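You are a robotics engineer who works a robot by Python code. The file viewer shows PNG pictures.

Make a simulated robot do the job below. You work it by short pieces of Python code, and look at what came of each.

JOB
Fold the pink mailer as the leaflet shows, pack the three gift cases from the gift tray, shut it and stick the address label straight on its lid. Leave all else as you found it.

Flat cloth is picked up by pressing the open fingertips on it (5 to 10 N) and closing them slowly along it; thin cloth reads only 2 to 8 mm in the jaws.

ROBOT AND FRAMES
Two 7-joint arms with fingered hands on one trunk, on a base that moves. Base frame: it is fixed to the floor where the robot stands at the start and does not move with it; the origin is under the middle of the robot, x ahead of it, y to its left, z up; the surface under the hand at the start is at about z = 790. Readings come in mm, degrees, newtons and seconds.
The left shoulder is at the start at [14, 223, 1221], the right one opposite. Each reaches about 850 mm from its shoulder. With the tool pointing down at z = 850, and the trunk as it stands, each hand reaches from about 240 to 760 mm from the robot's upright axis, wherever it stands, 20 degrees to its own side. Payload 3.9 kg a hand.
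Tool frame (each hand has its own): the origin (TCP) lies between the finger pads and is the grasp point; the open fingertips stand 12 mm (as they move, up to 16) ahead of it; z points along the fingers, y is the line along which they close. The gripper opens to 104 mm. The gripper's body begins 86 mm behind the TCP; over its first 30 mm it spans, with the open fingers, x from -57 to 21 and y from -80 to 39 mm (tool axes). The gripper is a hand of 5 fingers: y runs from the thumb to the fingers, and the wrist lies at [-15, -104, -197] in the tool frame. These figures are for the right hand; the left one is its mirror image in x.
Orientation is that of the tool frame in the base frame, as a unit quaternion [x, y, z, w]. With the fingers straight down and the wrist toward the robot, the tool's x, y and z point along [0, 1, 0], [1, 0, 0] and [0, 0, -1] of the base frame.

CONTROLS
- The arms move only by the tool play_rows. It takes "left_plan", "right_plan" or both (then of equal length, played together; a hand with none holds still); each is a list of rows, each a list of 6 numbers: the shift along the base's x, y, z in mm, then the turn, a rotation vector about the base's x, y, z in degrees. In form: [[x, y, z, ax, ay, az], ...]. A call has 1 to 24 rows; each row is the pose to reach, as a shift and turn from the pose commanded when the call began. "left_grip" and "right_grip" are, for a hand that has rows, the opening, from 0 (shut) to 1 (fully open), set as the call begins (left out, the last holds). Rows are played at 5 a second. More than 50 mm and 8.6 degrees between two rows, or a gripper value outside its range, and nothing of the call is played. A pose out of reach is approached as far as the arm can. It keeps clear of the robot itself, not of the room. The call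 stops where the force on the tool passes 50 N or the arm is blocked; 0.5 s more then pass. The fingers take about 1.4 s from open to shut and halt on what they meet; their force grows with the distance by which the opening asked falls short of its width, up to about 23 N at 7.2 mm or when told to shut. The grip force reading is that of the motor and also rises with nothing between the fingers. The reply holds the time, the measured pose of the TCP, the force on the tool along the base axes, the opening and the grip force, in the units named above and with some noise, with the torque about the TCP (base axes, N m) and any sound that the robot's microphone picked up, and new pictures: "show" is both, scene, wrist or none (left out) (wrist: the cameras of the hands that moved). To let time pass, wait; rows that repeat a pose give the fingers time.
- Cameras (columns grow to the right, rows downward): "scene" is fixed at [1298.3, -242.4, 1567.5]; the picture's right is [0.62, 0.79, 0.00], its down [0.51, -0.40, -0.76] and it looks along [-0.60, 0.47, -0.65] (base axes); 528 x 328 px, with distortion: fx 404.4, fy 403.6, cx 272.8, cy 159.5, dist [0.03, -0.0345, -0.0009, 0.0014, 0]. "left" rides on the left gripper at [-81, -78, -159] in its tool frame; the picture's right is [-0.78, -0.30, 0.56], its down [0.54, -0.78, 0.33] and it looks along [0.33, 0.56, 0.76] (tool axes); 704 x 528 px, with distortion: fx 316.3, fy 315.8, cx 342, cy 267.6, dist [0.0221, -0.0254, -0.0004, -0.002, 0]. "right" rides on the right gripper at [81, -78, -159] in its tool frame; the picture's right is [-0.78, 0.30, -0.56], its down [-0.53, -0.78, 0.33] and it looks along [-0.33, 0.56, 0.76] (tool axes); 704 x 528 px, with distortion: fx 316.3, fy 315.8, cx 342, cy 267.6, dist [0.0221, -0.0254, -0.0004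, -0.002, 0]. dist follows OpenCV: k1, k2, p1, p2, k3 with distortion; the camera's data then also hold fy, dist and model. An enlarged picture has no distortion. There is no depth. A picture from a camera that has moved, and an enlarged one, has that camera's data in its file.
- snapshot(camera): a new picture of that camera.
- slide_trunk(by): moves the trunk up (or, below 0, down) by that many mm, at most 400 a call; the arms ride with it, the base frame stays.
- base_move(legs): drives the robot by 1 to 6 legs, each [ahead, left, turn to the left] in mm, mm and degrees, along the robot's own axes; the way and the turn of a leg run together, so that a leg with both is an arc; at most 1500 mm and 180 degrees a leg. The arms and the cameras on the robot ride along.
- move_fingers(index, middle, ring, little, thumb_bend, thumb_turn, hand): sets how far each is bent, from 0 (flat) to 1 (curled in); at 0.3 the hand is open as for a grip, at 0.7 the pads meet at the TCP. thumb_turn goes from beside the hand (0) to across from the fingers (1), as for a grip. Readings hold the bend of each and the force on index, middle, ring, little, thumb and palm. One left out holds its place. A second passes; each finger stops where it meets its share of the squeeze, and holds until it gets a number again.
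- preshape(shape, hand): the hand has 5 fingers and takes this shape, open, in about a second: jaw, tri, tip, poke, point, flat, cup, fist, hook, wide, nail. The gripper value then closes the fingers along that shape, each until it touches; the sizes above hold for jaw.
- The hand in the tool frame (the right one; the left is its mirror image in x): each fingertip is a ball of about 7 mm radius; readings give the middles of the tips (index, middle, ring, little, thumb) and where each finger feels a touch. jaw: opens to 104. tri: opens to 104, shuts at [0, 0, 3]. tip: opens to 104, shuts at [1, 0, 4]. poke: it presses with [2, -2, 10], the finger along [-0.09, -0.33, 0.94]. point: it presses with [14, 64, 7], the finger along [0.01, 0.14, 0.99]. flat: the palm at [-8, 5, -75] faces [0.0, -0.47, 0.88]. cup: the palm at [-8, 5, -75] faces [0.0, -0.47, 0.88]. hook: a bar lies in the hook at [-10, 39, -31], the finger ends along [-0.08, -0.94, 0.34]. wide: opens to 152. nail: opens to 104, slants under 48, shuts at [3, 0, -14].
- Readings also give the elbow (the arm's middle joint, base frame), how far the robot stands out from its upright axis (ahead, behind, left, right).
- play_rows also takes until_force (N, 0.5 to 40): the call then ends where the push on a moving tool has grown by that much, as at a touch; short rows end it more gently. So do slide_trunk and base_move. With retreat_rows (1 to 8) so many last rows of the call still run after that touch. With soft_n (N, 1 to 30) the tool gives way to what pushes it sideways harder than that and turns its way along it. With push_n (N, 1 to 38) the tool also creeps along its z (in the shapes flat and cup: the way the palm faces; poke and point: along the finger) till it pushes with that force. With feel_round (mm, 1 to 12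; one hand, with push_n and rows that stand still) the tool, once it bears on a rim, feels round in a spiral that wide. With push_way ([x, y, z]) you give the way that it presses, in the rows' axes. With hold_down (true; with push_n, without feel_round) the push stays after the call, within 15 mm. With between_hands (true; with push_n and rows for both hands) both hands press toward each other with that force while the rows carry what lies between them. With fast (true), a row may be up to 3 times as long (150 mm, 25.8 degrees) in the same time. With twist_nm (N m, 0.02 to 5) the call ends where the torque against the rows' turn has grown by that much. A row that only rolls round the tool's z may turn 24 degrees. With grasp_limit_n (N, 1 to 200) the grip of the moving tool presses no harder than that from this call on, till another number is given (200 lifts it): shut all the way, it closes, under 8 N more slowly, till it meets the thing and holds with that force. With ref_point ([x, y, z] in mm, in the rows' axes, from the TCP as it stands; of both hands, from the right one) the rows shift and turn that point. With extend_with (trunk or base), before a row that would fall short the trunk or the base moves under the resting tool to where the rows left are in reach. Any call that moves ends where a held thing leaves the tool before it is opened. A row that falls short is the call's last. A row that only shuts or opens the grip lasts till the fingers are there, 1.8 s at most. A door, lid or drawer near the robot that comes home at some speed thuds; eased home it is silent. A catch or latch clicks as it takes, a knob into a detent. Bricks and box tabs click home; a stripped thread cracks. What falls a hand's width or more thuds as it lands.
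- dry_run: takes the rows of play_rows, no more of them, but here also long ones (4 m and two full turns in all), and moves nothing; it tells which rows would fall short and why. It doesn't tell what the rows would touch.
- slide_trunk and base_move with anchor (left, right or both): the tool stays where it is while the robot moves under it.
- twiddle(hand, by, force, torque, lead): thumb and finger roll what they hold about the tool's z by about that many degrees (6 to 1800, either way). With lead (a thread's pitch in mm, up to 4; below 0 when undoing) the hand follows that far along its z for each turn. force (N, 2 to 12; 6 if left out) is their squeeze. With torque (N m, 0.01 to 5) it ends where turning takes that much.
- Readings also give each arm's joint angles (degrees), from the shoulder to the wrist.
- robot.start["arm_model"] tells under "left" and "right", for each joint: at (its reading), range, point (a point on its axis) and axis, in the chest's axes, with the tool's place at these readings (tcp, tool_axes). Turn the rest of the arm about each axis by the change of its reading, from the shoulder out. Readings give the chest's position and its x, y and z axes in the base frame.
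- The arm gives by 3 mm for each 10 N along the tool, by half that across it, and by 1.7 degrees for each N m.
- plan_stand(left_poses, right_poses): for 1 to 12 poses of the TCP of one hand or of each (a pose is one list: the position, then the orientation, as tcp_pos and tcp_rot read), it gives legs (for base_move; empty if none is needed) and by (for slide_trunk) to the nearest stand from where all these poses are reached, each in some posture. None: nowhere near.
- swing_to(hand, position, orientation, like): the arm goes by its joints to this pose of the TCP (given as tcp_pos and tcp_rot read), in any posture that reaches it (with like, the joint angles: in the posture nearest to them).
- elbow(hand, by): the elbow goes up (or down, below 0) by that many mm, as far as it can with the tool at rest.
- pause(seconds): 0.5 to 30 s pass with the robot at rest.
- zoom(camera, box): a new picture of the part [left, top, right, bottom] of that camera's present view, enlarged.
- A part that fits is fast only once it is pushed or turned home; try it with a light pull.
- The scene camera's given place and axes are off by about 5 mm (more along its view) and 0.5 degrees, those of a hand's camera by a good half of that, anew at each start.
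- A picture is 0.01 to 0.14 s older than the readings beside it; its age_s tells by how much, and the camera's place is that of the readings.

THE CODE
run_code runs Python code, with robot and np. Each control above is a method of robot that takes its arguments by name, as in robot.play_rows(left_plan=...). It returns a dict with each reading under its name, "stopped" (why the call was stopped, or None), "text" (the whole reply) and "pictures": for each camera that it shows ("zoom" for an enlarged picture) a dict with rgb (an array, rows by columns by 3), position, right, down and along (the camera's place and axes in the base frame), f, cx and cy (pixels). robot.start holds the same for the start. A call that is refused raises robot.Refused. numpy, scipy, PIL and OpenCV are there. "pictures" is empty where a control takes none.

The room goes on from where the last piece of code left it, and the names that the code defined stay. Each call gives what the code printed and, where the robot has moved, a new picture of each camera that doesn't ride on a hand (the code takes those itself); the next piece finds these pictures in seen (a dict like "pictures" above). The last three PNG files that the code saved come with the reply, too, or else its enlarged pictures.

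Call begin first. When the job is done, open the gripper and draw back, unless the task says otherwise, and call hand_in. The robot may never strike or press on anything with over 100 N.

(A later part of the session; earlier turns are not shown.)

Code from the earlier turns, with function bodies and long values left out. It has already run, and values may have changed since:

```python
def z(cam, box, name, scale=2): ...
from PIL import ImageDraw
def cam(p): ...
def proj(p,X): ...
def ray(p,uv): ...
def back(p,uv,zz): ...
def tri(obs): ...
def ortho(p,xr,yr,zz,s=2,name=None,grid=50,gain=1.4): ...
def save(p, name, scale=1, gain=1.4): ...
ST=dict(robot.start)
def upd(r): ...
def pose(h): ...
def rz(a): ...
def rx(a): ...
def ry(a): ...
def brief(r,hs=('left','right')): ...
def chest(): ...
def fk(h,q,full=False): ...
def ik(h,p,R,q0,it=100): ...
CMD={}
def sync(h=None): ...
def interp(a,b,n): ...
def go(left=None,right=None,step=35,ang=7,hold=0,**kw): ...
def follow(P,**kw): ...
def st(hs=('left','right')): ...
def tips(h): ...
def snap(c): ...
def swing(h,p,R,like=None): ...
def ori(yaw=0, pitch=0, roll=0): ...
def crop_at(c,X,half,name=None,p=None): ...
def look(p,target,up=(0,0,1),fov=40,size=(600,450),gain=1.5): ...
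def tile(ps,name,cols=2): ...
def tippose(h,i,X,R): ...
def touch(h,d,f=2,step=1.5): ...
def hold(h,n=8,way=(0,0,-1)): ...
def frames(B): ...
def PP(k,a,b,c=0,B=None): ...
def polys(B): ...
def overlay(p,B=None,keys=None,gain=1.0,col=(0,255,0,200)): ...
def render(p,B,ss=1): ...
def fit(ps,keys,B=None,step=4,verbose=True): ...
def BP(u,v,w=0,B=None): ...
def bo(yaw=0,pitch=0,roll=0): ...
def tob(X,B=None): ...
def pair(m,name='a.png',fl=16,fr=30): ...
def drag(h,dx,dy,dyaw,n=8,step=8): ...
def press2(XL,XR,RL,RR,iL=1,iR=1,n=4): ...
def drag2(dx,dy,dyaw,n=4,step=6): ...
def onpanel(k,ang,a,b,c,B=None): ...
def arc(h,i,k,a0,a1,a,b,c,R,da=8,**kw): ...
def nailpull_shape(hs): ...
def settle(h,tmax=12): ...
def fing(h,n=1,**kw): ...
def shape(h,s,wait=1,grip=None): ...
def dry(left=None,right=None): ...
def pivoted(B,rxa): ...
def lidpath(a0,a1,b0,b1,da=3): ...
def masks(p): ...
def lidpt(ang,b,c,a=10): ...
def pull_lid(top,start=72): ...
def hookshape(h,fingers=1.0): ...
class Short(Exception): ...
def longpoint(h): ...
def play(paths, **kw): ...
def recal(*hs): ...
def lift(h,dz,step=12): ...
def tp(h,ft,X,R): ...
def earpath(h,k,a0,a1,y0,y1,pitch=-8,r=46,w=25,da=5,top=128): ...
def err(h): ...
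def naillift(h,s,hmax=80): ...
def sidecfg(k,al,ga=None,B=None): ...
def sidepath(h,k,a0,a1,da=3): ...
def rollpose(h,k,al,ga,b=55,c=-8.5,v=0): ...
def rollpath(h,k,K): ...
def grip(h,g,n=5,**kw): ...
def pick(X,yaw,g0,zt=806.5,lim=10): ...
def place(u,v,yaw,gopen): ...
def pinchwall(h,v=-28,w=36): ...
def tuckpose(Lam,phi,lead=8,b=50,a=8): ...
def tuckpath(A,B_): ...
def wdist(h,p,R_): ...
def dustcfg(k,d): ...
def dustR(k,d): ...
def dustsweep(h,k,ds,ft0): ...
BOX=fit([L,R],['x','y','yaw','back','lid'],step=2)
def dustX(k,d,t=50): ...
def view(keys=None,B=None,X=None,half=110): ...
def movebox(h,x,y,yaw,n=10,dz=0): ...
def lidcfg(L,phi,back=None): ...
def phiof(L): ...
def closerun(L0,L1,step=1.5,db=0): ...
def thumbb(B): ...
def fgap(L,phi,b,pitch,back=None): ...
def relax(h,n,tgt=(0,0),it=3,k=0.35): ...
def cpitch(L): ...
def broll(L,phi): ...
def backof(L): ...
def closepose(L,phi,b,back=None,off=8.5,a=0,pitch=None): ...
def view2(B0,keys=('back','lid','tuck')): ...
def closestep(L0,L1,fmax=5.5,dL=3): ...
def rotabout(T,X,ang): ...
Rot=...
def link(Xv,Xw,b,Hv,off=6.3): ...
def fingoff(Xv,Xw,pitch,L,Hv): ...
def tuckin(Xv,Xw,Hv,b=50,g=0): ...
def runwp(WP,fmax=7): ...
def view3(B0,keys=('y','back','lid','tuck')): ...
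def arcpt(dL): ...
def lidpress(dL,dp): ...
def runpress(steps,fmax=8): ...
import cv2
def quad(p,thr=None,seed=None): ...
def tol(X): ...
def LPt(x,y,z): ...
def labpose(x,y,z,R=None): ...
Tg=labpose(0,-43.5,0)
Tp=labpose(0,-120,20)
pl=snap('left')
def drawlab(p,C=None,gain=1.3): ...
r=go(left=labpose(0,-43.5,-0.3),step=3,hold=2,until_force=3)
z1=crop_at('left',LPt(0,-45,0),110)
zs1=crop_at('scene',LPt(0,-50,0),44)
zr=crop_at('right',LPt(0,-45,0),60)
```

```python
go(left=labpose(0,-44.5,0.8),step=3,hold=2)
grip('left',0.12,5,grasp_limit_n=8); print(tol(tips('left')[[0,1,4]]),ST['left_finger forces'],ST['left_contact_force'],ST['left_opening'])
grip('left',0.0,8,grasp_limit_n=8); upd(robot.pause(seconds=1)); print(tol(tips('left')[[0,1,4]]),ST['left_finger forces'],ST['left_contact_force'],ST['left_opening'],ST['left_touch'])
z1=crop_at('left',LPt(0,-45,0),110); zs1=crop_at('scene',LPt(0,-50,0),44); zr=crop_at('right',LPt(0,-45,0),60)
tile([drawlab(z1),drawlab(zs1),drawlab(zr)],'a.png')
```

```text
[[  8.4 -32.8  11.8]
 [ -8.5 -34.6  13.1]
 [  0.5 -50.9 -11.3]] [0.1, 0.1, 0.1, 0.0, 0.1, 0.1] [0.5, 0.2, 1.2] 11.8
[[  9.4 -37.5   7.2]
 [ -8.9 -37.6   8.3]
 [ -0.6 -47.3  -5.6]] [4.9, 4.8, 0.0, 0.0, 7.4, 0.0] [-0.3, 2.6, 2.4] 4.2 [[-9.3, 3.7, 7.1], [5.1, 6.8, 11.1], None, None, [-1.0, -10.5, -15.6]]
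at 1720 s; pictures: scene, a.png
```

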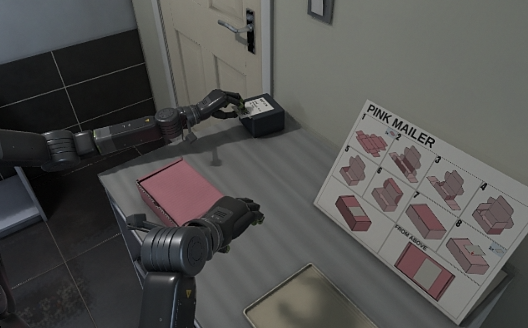

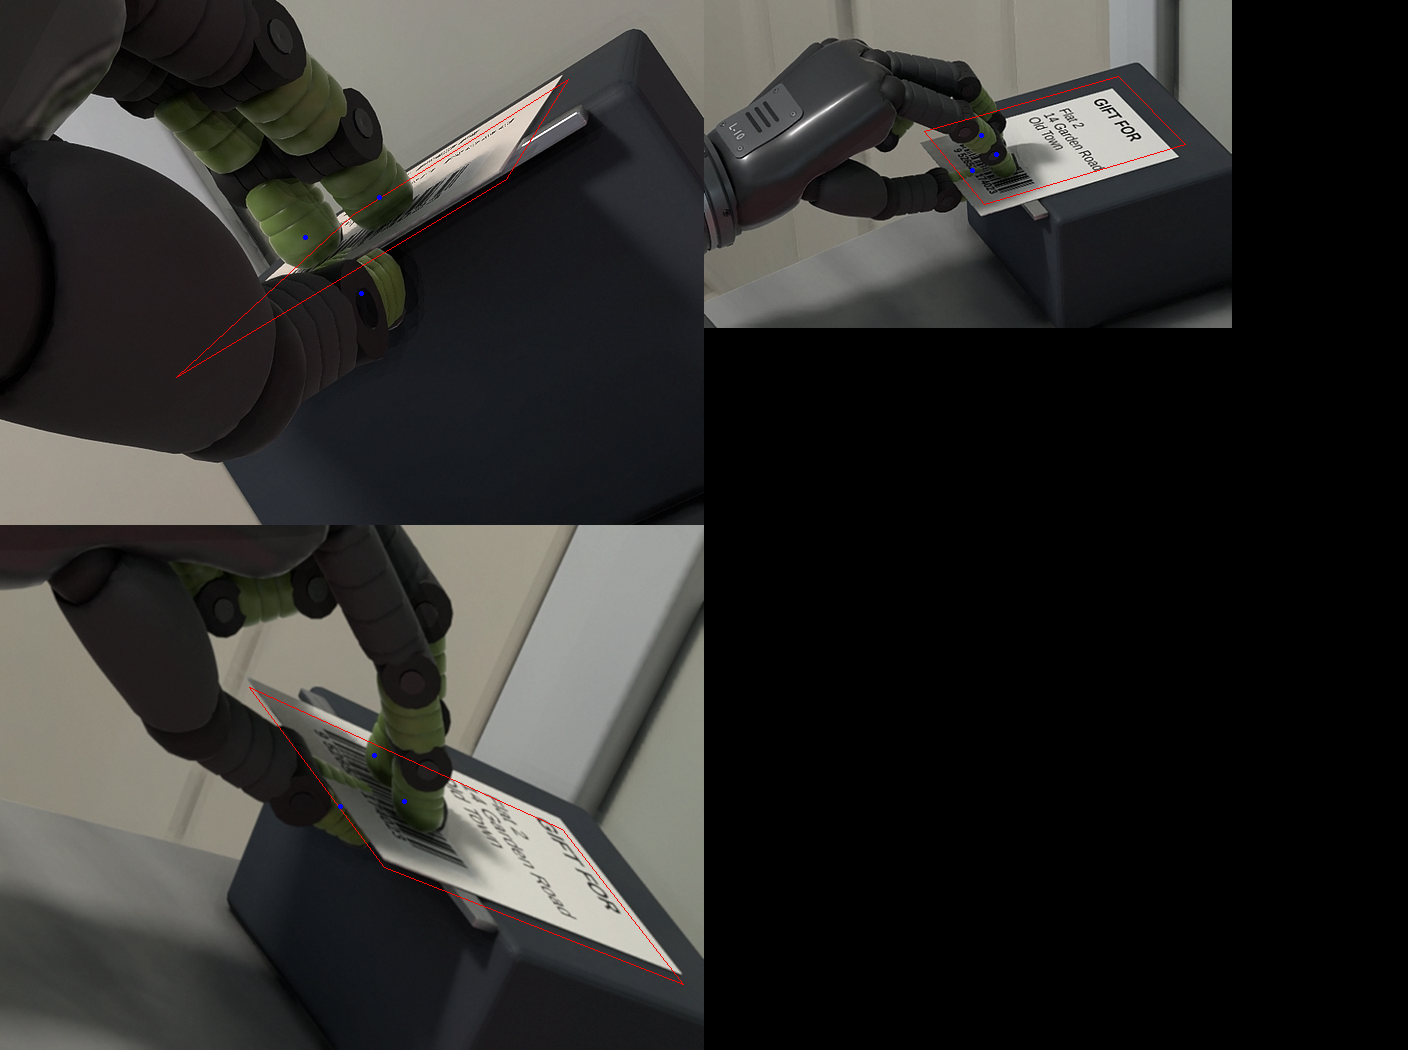

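```python
for i,(y,z) in enumerate([(-45.5,3),(-47,6),(-49,10),(-52,15)]):
    r=go(left=labpose(0,y,z),step=1.2,hold=2)
    print(y,z,tol(tips('left')[[0,4]]).ravel(),ST['left_finger forces'],ST['left_contact_force'],ST['left_opening'],r['stopped'])
    if np.linalg.norm(ST['left_contact_force'])>8 or r['stopped']: break
z1=crop_at('left',LPt(0,-45,0),130); zs1=crop_at('scene',LPt(0,-50,0),44); zr=crop_at('right',LPt(0,-45,0),60)
tile([drawlab(z1),drawlab(zs1),drawlab(zr)],'a.png')
```

```text
-45.5 3 [  8.8 -40.6   9.3  -0.4 -49.8  -2.6] [4.0, 4.9, 0.0, 0.0, 7.1, 0.0] [-0.5, 0.3, 2.6] 3.6 None
-47 6 [  6.6 -42.7  12.2  -2.6 -51.9   0.3] [3.5, 4.9, 0.1, 0.0, 6.7, 0.0] [0.0, 0.7, 2.2] 3.1 None
-49 10 [  8.6 -43.9  17.5   0.4 -52.9   7.2] [3.3, 3.3, 0.0, 0.1, 5.7, 0.0] [0.1, 1.2, 0.8] 3.0 None
-52 15 [  7.5 -47.2  20.9  -1.1 -55.4  11. ] [3.6, 3.5, 0.0, 0.0, 6.4, 0.0] [0.0, -0.3, 1.7] 2.9 None
at 1725 s; pictures: scene, a.png
```

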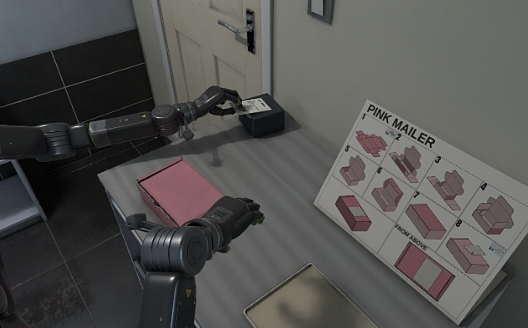

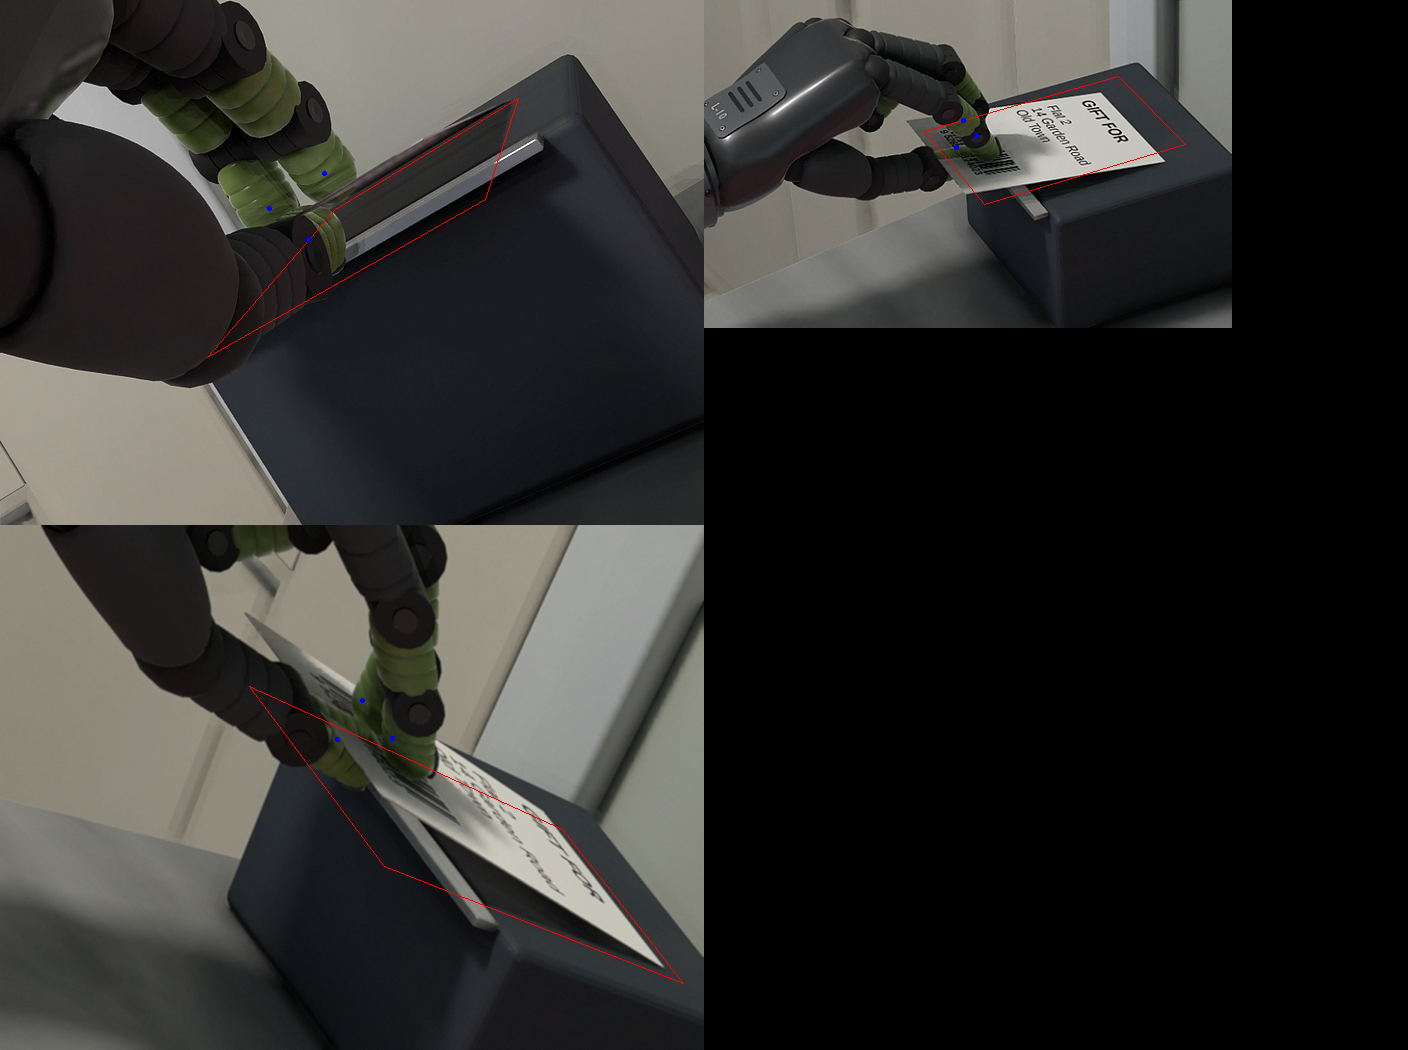

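```python
for i,(y,z) in enumerate([(-52,30),(-50,45),(-48,60),(-48,80)]):
    r=go(left=labpose(0,y,z),step=4,hold=1)
    print(y,z,ST['left_finger forces'],ST['left_contact_force'],ST['left_opening'],r['stopped'])
    if np.linalg.norm(ST['left_contact_force'])>8 or r['stopped']: break
upd(robot.pause(seconds=1))
X=LPt(0,-15,55)
z1=crop_at('left',X,150); zs1=crop_at('scene',X,50); zr=crop_at('right',X,70)
tile([overlay(x,keys=['none'],gain=1.3) for x in (z1,zs1,zr)],'a.png'); print(ST['left_touch'])
```

```text
-52 30 [2.6, 2.3, 0.0, 0.1, 4.6, 0.1] [-0.8, 0.2, -0.1] 3.0 None
-50 45 [2.3, 1.9, 0.0, 0.0, 4.2, 0.0] [0.3, 0.0, -0.2] 2.9 None
-48 60 [2.2, 1.9, 0.1, 0.1, 4.0, 0.0] [0.1, 0.6, 0.4] 2.9 None
-48 80 [2.2, 2.0, 0.1, 0.1, 4.3, 0.0] [-0.4, 0.5, 0.6] 2.7 None
[[-9.1, 0.0, 2.9], [8.8, 0.1, 2.7], None, None, [-0.6, -0.9, 1.8]]
at 1731 s; pictures: scene, a.png
```

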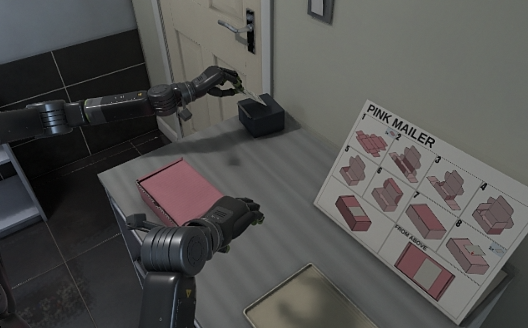

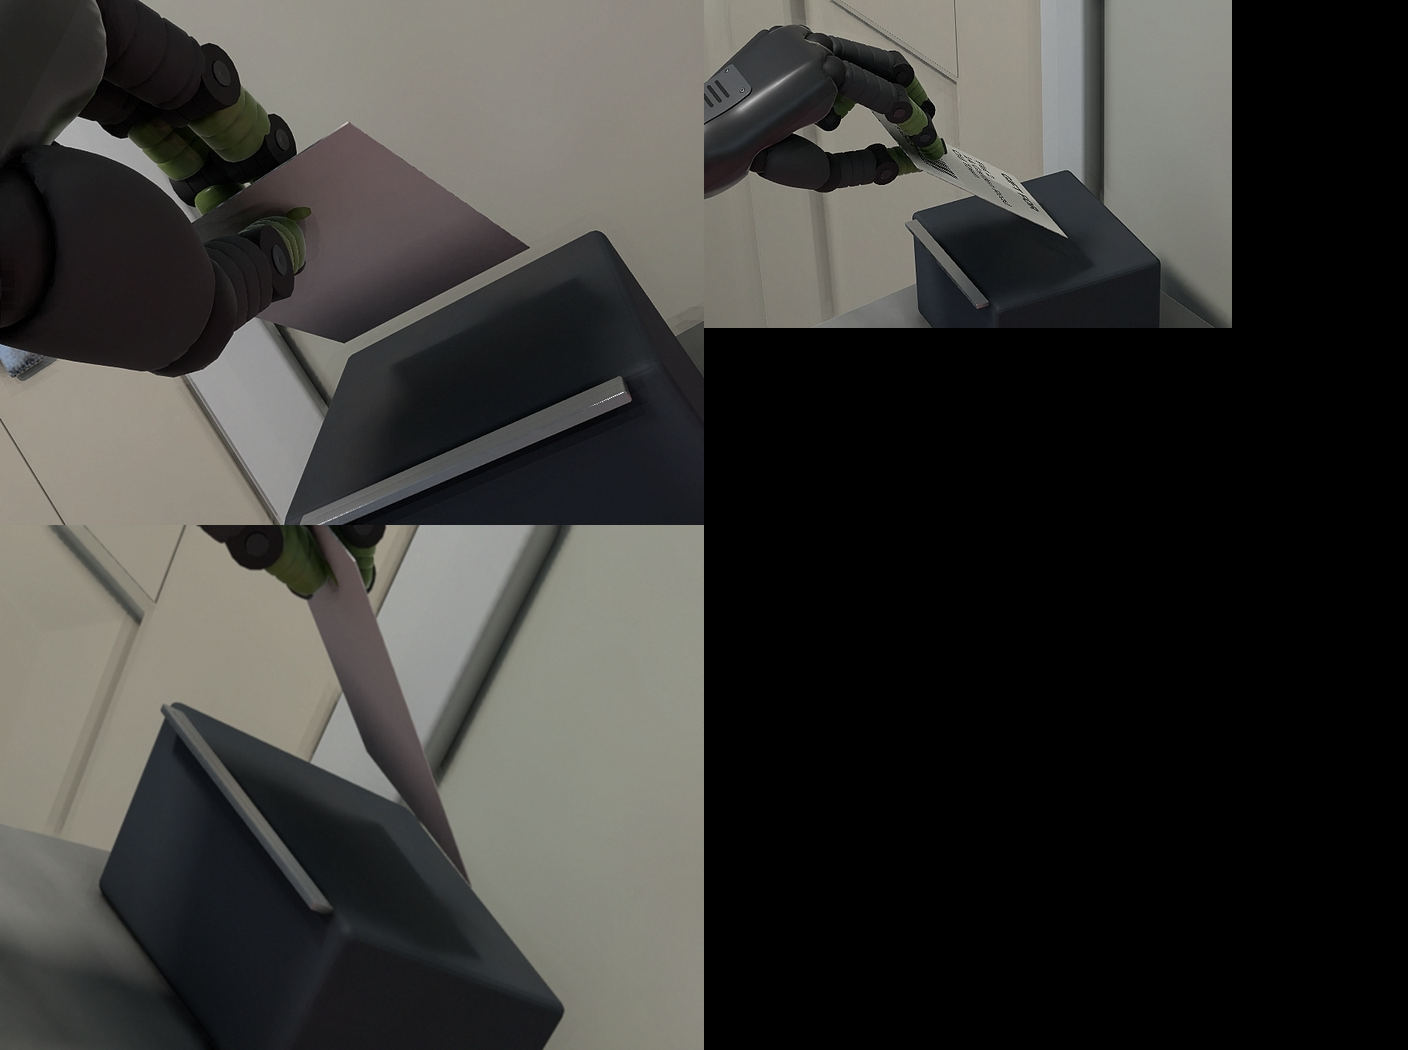

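```python
go(left=labpose(0,-60,105),step=10)
go(left=(np.array([430,130,975.]),ori(-6,58)),step=20,hold=1)
r=upd(robot.slide_trunk(by=125,anchor='both')); print(r['stopped']); sync()
shape('right','point'); fr=np.array(ST['right_fingertips'][0])
Th=(BP(20,-25,165),bo(0,60))
TR=tp('right',fr,BP(150,45,125),bo(75,0))
print(dry(left=[(np.array([520,40,975.]),ori(0,60)),Th],right=[TR,TR]),wdist('left',*Th)); st()
```

```text
None
every row is in reach
left fingertips at the last pose, as now bent (base frame): [[627.0, 2.0, 958.0], [610.0, 3.0, 959.0], [599.0, -63.0, 985.0], [587.0, -69.0, 987.0], [620.0, -4.0, 950.0]]
right fingertips at the last pose, as now bent (base frame): [[744.0, 76.0, 917.0], [817.0, 85.0, 974.0], [822.0, 100.0, 980.0], [826.0, 112.0, 984.0], [776.0, 65.0, 944.0]]
None 397.40142774585
left: p=[429.8 130.2 974.9] ypr=[-6.8 57.8  0.8] F=[-0.3  0.1  0.1] op=0.0 ff=[3.2, 2.8, 0.1, 0.0, 6.0, 0.0] q=[ 38  47 -64 107 -47 -48 100] elb=[ 157 -280 1031]
right: p=[851.6  11.9 950. ] ypr=[25.3 20.4 -0.2] F=[ 0.3  0.2 -0.2] op=0.1 ff=[0.0, 0.0, 0.0, 0.0, 0.0, 0.0] q=[ 12  53 -15 123  46 -51  13] elb=[1095 -380 1019]
at 1740 s; pictures: scene
```

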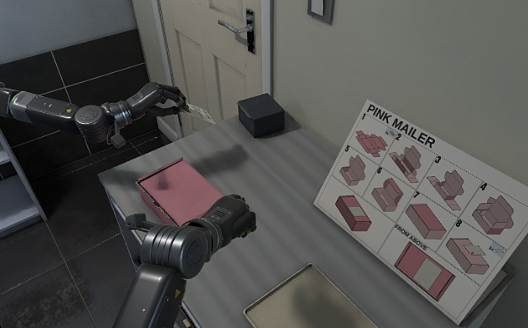

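```python
go(right=TR,hold=1)
go(left=(np.array([520,40,975.]),ori(0,60)),step=20)
go(left=Th,step=15,hold=2); recal('left','right'); st()
X=BP(20,10,110)
zl_=crop_at('left',X,170); zs1=crop_at('scene',X,60); zr=crop_at('right',X,170); pr=snap('right')
tile([overlay(x,keys=['lid','pl','pr','front'],gain=1.3) for x in (zl_,zr,zs1,pr)],'a.png')
```

```text
left: p=[620.6  -2.6 955.2] ypr=[ 3.9 59.9 -0.1] F=[ 0.5  0.2 -0.6] op=0.0 ff=[3.1, 2.9, 0.0, 0.0, 5.9, 0.1] q=[ 27  14 -76 109 -67 -83  80] elb=[ 324 -287  928]
right: p=[807.6  78.3 915.5] ypr=[78.6  0.2  0.1] F=[ 0.  -0.7  0.4] op=0.1 ff=[0.0, 0.0, 0.0, 0.0, 0.0, 0.1] q=[ 53  35 -41  75  84 -82 -55] elb=[1012 -208 1055]
at 1748 s; pictures: scene, a.png
```

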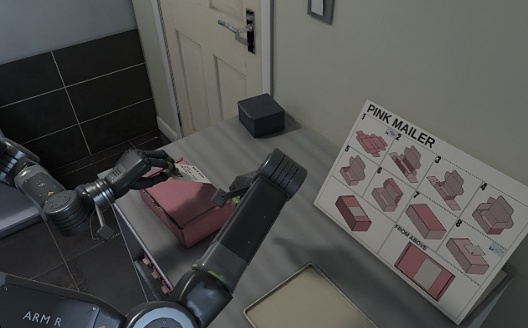

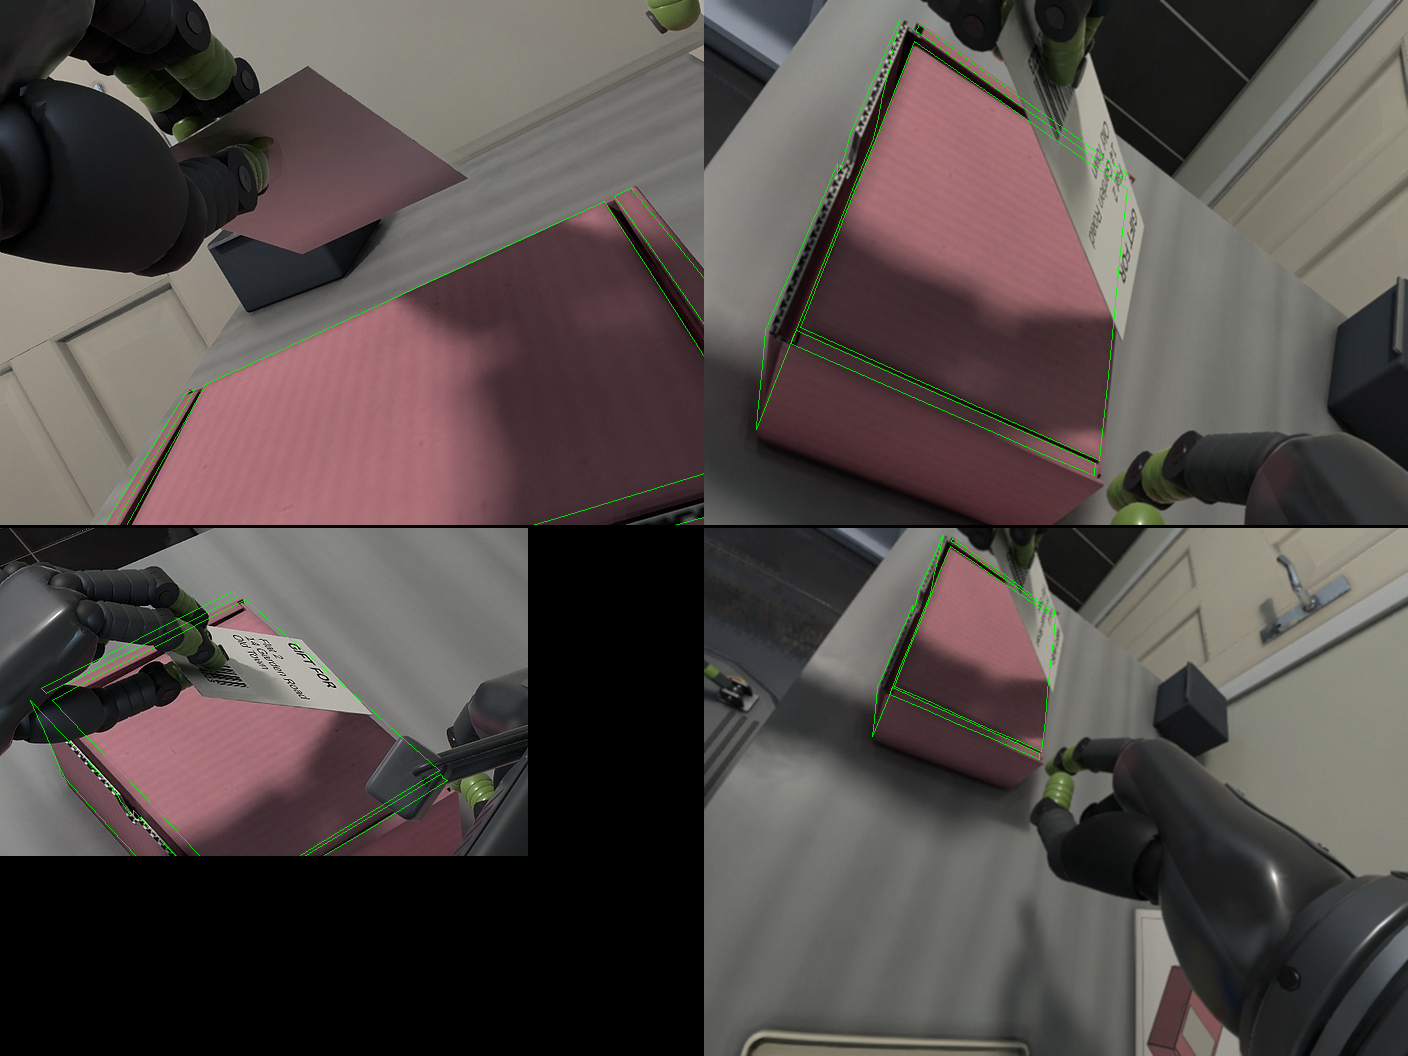

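```python
from scipy.optimize import least_squares
LW,LL=76.6,116.0
CORN=dict(TL=(-LW/2,LL/2,0),TR=(LW/2,LL/2,0),BR=(LW/2,-LL/2,0),BL=(-LW/2,-LL/2,0))
def labfit(obs,c0,R0):
    def res(v):
        R=Rot.from_rotvec(v[3:],degrees=True)*R0; out=[]
        for p,k,uv in obs:
            X=c0+v[:3]+R.apply(CORN[k]); c,d=ray(p,uv); d=d[0]; e=(X-c)-d*((X-c)@d); out+=list(e)
        return out
    s=least_squares(res,np.zeros(6)); R=Rot.from_rotvec(s.x[3:],degrees=True)*R0; c=c0+s.x[:3]
    print('res',np.round(np.linalg.norm(np.reshape(s.fun,(-1,3)),axis=1),1))
    for k in CORN: print(k,tob(c+R.apply(CORN[k])).ravel())
    print('ypr in box',(rz(-BOX['yaw'])*R).as_euler('ZXY',degrees=True))
    return c,R
obs=[(zl_,'BR',(307,67.3)),(zl_,'TR',(467,179.8)),(zl_,'TL',(302,255.3)),(zr,'TR',(419,340.7)),(zr,'TL',(439,227))]
c,Rl=labfit(obs,BP(20,10,135),rz(4)*rx(-35))
print('tri',tob(tri([(zl_,(467,179.8)),(zr,(419,340.7))])[0]),tob(tri([(zl_,(302,255.3)),(zr,(439,227))])[0]))
for p,uv in [(zl_,(203,391)),(zl_,(606,205)),(zr,(396,461)),(zr,(97,327.7)),(zr,(211,43))]:
    print(tob(back(p,uv,BOX['z']+70)))
```

```text
res [0.1 0.7 0.7 0.9 0.5]
TL [-15.1  56.8 105.7]
TR [ 61.4  52.6 103.9]
BR [ 58.  -40.4 173.2]
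BL [-18.5 -36.2 175. ]
ypr in box [ -2.1 -36.7   1.7]
tri [ 61.4  52.4 104. ] [-15.1  56.9 105.6]
[[-95.3  59.6  70. ]]
[[97.8 61.8 70. ]]
[[98.9 67.1 70. ]]
[[ 99.5 -63.4  70. ]]
[[-93.9 -63.3  70. ]]
at 1748 s; pictures: none, as the robot has not moved
```

```python
pL,RLh=pose('left'); LIH=(RLh.inv().apply(c-pL),RLh.inv()*Rl)
def handfor(u,v,h,tilt,yaw=0,roll=0):
    R=rz(BOX['yaw']+yaw)*rx(-tilt)*ry(roll); Fm=BP(u,v,70+h); cc=Fm-R.apply([0,LL/2,0])
    Rh=R*LIH[1].inv(); return (cc-Rh.apply(LIH[0]),Rh)
T1=handfor(21.5,59.8,20,27,0.2); T2=handfor(21.5,59.8,6,26,0.2)
print(tob(T2[0]),dry(left=[T1,T2]))
go(left=T1,step=6,ang=2,hold=1); go(left=T2,step=3,hold=3); st()
X=BP(20,25,85)
zl_=crop_at('left',X,150); zs1=crop_at('scene',X,50); zr=crop_at('right',X,130)
pL,RLh=pose('left'); cN=pL+RLh.apply(LIH[0]); RN=RLh*LIH[1]
def drawl(p,cN,RN):
    I=overlay(p,keys=['none'],gain=1.3); D=ImageDraw.Draw(I)
    uv=proj(p,np.array([cN+RN.apply(CORN[k]) for k in CORN])); print(np.round(uv,1).tolist()); D.polygon([tuple(q) for q in uv],outline=(255,0,0))
    uv=proj(p,np.array([BP(21.5+x,1.8+y,70) for x,y,_ in CORN.values()])); D.polygon([tuple(q) for q in uv],outline=(0,255,0))
    return I
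tile([drawl(x,cN,RN) for x in (zl_,zr,zs1)],'a.png')
```

```text
every row is in reach
left fingertips at the last pose, as now bent (base frame): [[629.0, -2.0, 915.0], [612.0, -3.0, 915.0], [604.0, -72.0, 929.0], [593.0, -80.0, 929.0], [622.0, -7.0, 905.0]]
[ 22.8 -29.6 119.1] None
left: p=[620.8  -7.  912. ] ypr=[12.8 70.4 -5.9] F=[0.  0.4 0. ] op=0.0 ff=[3.6, 2.9, 0.1, 0.1, 6.4, 0.0] q=[ 24  11 -80  93 -83 -87  97] elb=[ 343 -299  917]
right: p=[807.7  78.2 915.5] ypr=[78.6  0.2  0.1] F=[-0.3 -0.6  0.3] op=0.1 ff=[0.0, 0.0, 0.0, 0.1, 0.1, 0.0] q=[ 53  35 -41  75  84 -82 -55] elb=[1012 -208 1055]
[[301.1, 300.0], [488.4, 214.0], [305.8, 85.7], [70.0, 226.0]]
[[427.2, 251.2], [413.0, 399.0], [184.8, 117.8], [234.6, -43.3]]
[[280.0, 101.2], [374.3, 182.4], [164.9, 213.7], [71.4, 123.7]]
at 1753 s; pictures: scene, a.png
```

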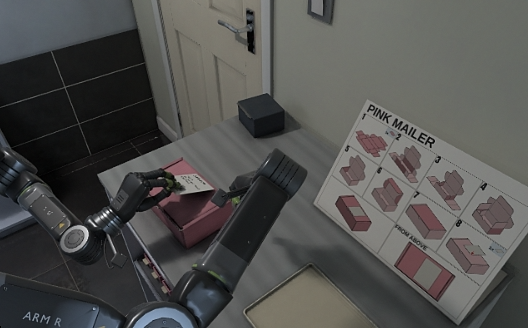

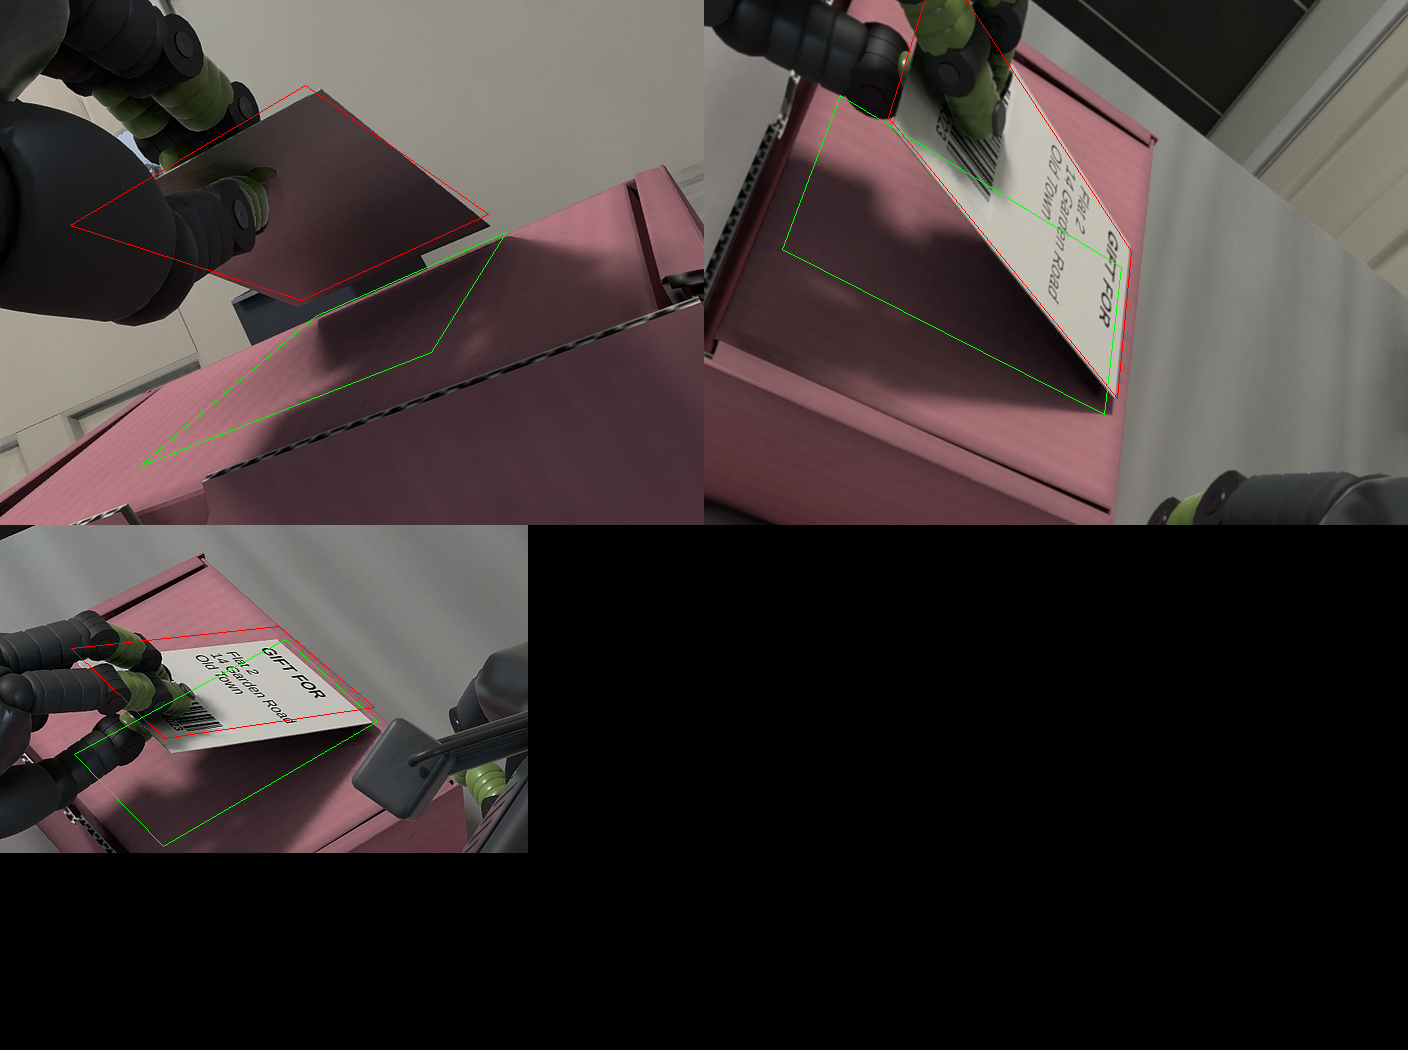

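```python
def cornerviews(cN,RN,specs,half=22):
    out=[];ims=[]
    for cam,k in specs:
        X=cN+RN.apply(CORN[k]); q=crop_at(cam,X,half); out.append(q)
        I=overlay(q,keys=['none'],gain=1.7).resize((352,264)); D=ImageDraw.Draw(I)
        u,v=proj(q,X)[0]/2; D.ellipse([u-2,v-2,u+2,v+2],fill='red'); D.text((4,4),cam+' '+k,fill='yellow'); ims.append(I)
    tile(ims,'a.png',cols=3); return out
specs=[('left','BR'),('left','TR'),('left','TL'),('right','BR'),('right','TR'),('right','TL')]
Q=cornerviews(cN,RN,specs,half=55)
obs=[(zl_,'BR',(322,90)),(zl_,'TR',(490,228)),(zl_,'TL',(297,308.5)),(zr,'TR',(411,401)),(zr,'TL',(426,252)),(zr,'BR',(185,117))]
c,Rl=labfit(obs,cN,RN)
```

```text
res [1.9 0.6 0.9 0.7 1.  2.4]
TL [-21.   59.   75.6]
TR [55.6 60.7 73.8]
BR [ 59.1 -42.4 126.7]
BL [-17.4 -44.1 128.6]
ypr in box [  2.  -27.2   1.6]
at 1753 s; pictures: a.png
```

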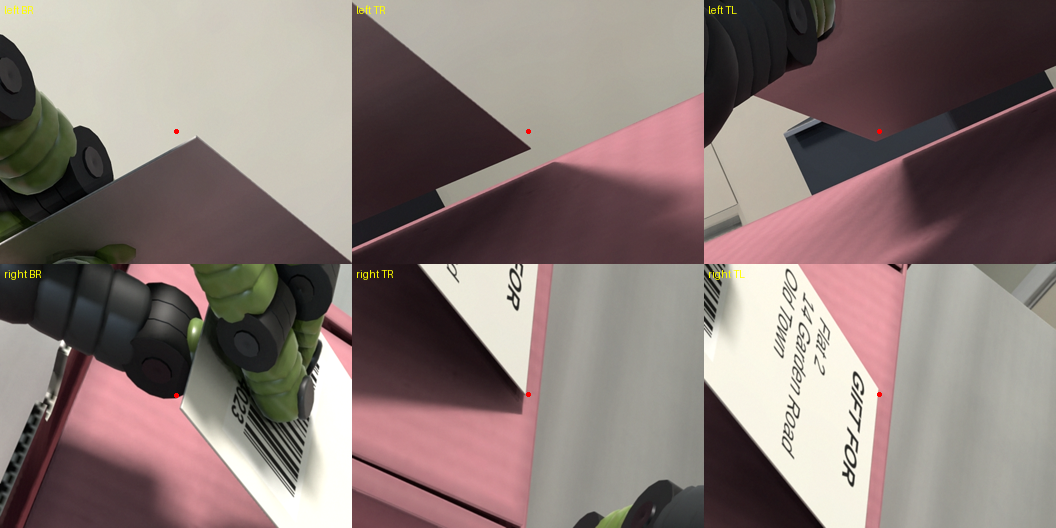

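```python
uvs=[(394,274),(358,298),(346,282),(360,286),(342,260),(348,252)]
obs=[(q,k,uv) for q,(cam,k),uv in zip(Q,specs,uvs)]
c,Rl=labfit(obs,cN,RN)
for i in range(3): print(specs[i][1],tob(tri([(Q[i],uvs[i]),(Q[i+3],uvs[i+3])])[0]))
pL,RLh=pose('left'); L2=(RLh.inv().apply(c-pL),RLh.inv()*Rl)
print(LIH[0],L2[0],(LIH[1].inv()*L2[1]).as_rotvec(degrees=True)); print(ST['left_fingertips'],ST['left_touch'])
```

```text
res [0.9 0.5 0.8 0.7 0.9 0.7]
TL [-21.2  58.7  76.2]
TR [55.4 60.7 73.6]
BR [ 60.  -42.4 126.6]
BL [-16.5 -44.4 129.2]
ypr in box [  2.6 -27.2   2.2]
BR [ 60.1 -42.3 126.6]
TR [55.5 60.2 73.9]
TL [-21.5  59.2  76. ]
[-0.1 -4.3 41. ] [ 0.3 -5.4 41.9] [-1.2  1.4  1.8]
[[-8.7, 3.8, 3.5], [8.7, 4.9, 3.9], [24.3, -3.9, -65.7], [36.7, -5.2, -71.3], [0.3, -6.3, 1.8]] [[-8.3, -0.6, 3.2], [9.9, -0.4, 2.8], None, None, [0.0, -1.4, 2.9]]
at 1753 s; pictures: none, as the robot has not moved
```

```python
LIH=L2
T=handfor(21.3,59.5,3,26,0.2)
go(left=T,step=2,ang=1,hold=3); st()
pL,RLh=pose('left'); cN=pL+RLh.apply(LIH[0]); RN=RLh*LIH[1]
for k in CORN: print(k,tob(cN+RN.apply(CORN[k])).ravel())
Q=cornerviews(cN,RN,specs,half=55)
zr=crop_at('right',BP(20,45,72),80); zs1=crop_at('scene',BP(20,35,75),44)
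tile([overlay(x,keys=['none'],gain=1.4) for x in (zr,zs1)],'b.png')
```

```text
left: p=[619.5  -8.5 909.5] ypr=[ 18.4  71.4 -13.1] F=[-0.8  0.4 -0.6] op=0.0 ff=[3.5, 2.9, 0.0, 0.0, 6.5, 0.1] q=[ 24  12 -80  92 -84 -87 101] elb=[ 341 -300  917]
right: p=[807.7  78.2 915.6] ypr=[78.6  0.2  0.1] F=[-0.1  0.5 -0.4] op=0.1 ff=[0.0, 0.1, 0.0, 0.0, 0.1, 0.0] q=[ 53  35 -41  75  84 -82 -55] elb=[1012 -208 1055]
TL [-19.1  59.2  74.4]
TR [57.5 59.7 74.6]
BR [ 58.1 -44.7 125.2]
BL [-18.5 -45.2 125. ]
at 1755 s; pictures: scene, a.png, b.png
```

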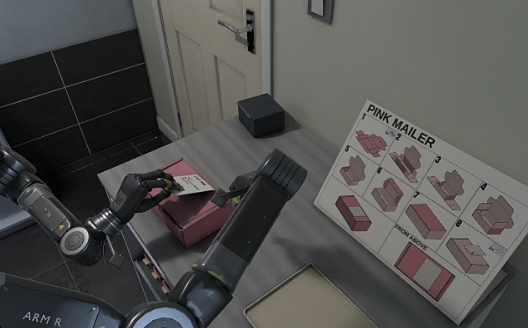

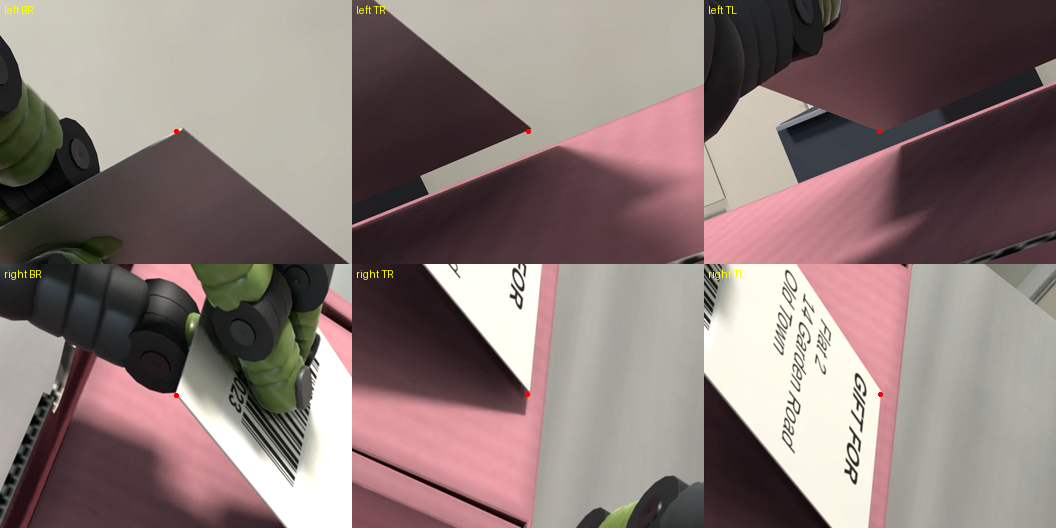

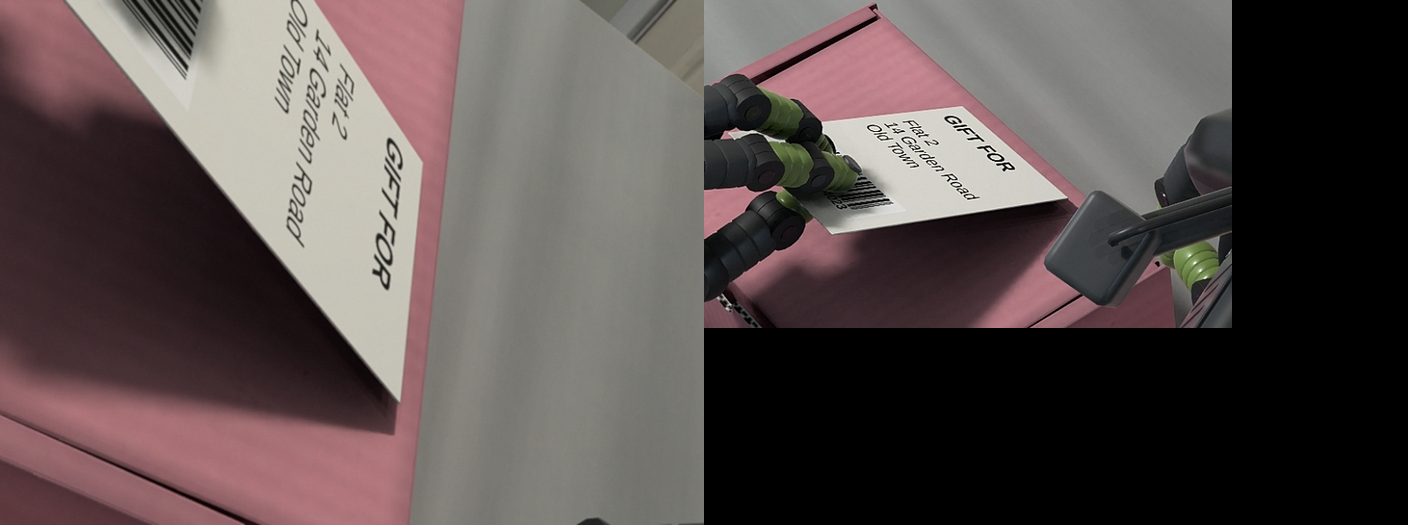

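```python
p0,R0h=CMD['left']; V=BP(0,1,0)-BP(0,0,0); U=BP(1,0,0)-BP(0,0,0); Z=np.array([0,0,1.])
go(left=(p0-Z*6+U*1.5,R0h),step=1.5,hold=2)
go(left=(p0-Z*11-V*2.0+U*1.5,R0h),step=1.5,hold=3); print(ST['left_contact_force'],ST['left_finger forces'])
def edgeview():
    global zr,zr2,zs1,zl_
    zr=crop_at('right',BP(20,50,72),62); zs1=crop_at('scene',BP(20,35,75),44); zl_=crop_at('left',BP(20,55,72),90); zr2=crop_at('right',BP(10,10,72),150)
    tile([overlay(x,keys=['none'],gain=1.4) for x in (zr,zr2,zl_,zs1)],'a.png')
edgeview()
```

```text
[-0.4, 0.5, 0.5] [3.4, 3.0, 0.0, 0.0, 6.5, 0.0]
at 1758 s; pictures: scene, a.png
```

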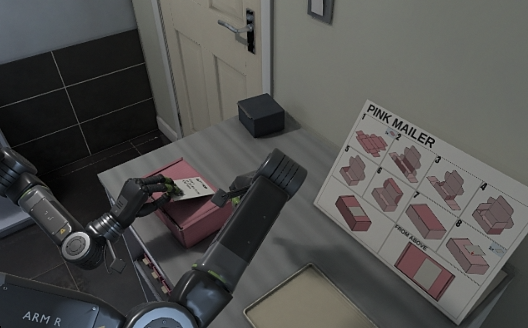

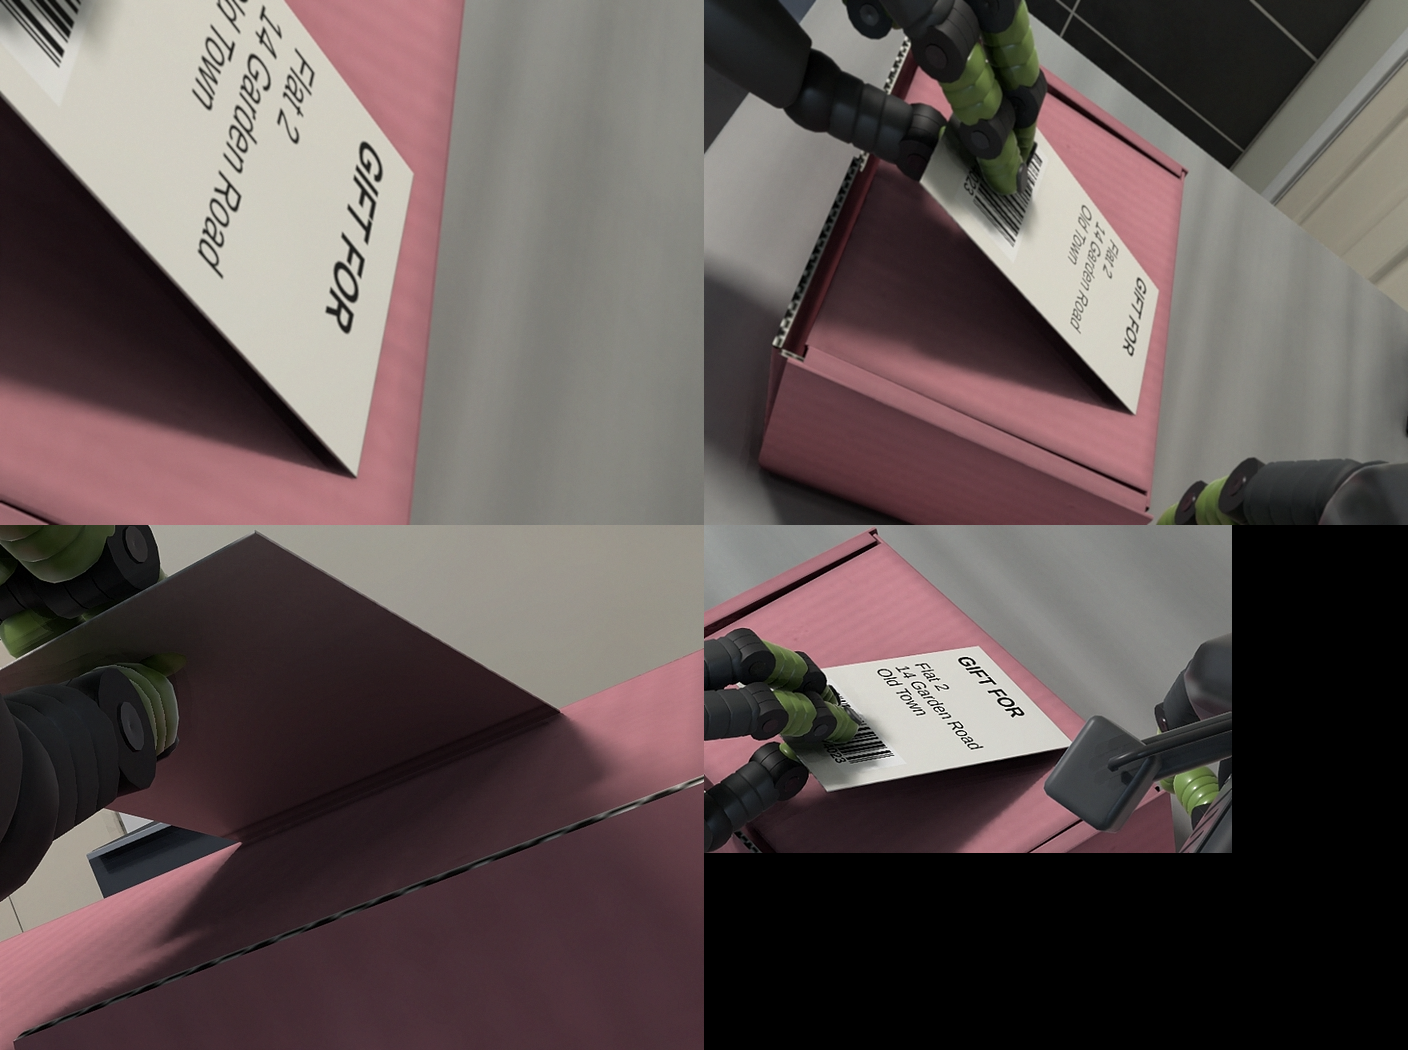

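```python
def onlid(p,uv,w=69.5): return tob(back(p,uv,BOX['z']+w)).ravel()[:2]
a1,a2=onlid(zr,(413,175)),onlid(zr,(357,479)); b1,b2=onlid(zr,(463,0)),onlid(zr,(410,526))
print('label far edge',a1,a2,np.degrees(np.arctan2(*(a2-a1)[::-1])),np.linalg.norm(a2-a1))
print('lid back edge',b1,b2,np.degrees(np.arctan2(*(b2-b1)[::-1])))
print('lid corners',onlid(zr2,(1181-704,178)),onlid(zr2,(1146-704,493)),onlid(zr2,(808-704,347)))
```

```text
label far edge [-13.   61.8] [64.4 57.5] -3.1896005518800874 77.55011159638428
lid back edge [-70.2  69.1] [68.7 69. ] -0.041976759328121435
lid corners [-102.1   67.7] [99.5 66.4] [101.6 -63. ]
at 1758 s; pictures: none, as the robot has not moved
```

```python
def labcorr(mid,ang,tgt=(20.6,60.8)):
    p,R=CMD['left']; M=BP(mid[0],mid[1],70); Q=rz(-ang); M2=BP(tgt[0],tgt[1],70)
    go(left=(M2+Q.apply(p-M),Q*R),step=1,ang=0.5,hold=3)
labcorr((a1+a2)/2,-3.15)
def labmeasure(show=True):
    z=crop_at('right',BP(20,50,72),62); im=z['rgb'].astype(float); r,g,b=im[...,0],im[...,1],im[...,2]
    white=(g>0.85*r)&(g>120); pink=(r>1.25*g)&(r>70)
    n,lab=cv2.connectedComponents(white.astype(np.uint8)); u,v=proj(z,BP(22,50,74))[0].astype(int)
    ids,cn=np.unique(lab[v-15:v+15,u-15:u+15],return_counts=True); k=ids[ids>0][np.argmax(cn[ids>0])]; m=lab==k
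    pts=[];bk=[]
    for y in range(5,523,2):
        xs=np.where(m[y])[0]; xp=np.where(pink[y])[0]
        if len(xs): pts.append(onlid(z,(xs.max()+0.5,y)))
        if len(xp): bk.append(onlid(z,(xp.max()+0.5,y)))
    pts=np.array(pts); bk=np.array(bk); e=pts[(pts[:,0]>-5)&(pts[:,0]<50)&(pts[:,1]>45)]
    f=np.polyfit(e[:,0],e[:,1],1); fb=np.polyfit(bk[:,0],bk[:,1],1)
    on=pts[np.abs(pts[:,1]-np.polyval(f,pts[:,0]))<0.7]
    mid=(on[:,0].min()+on[:,0].max())/2
    print('far edge u',on[:,0].min().round(1),on[:,0].max().round(1),'mid',round(mid,1),'v',np.polyval(f,mid).round(1),'ang',np.degrees(f[0]).round(2),'| back edge v',np.polyval(fb,mid).round(1),'ang',np.degrees(fb[0]).round(2))
    return (mid,np.polyval(f,mid)),np.degrees(f[0]-fb[0])
m,an=labmeasure(); edgeview()
```

```text
far edge u -23.3 51.3 mid 14.0 v 61.9 ang 4.58 | back edge v 69.0 ang -0.26
at 1760 s; pictures: scene, a.png
```

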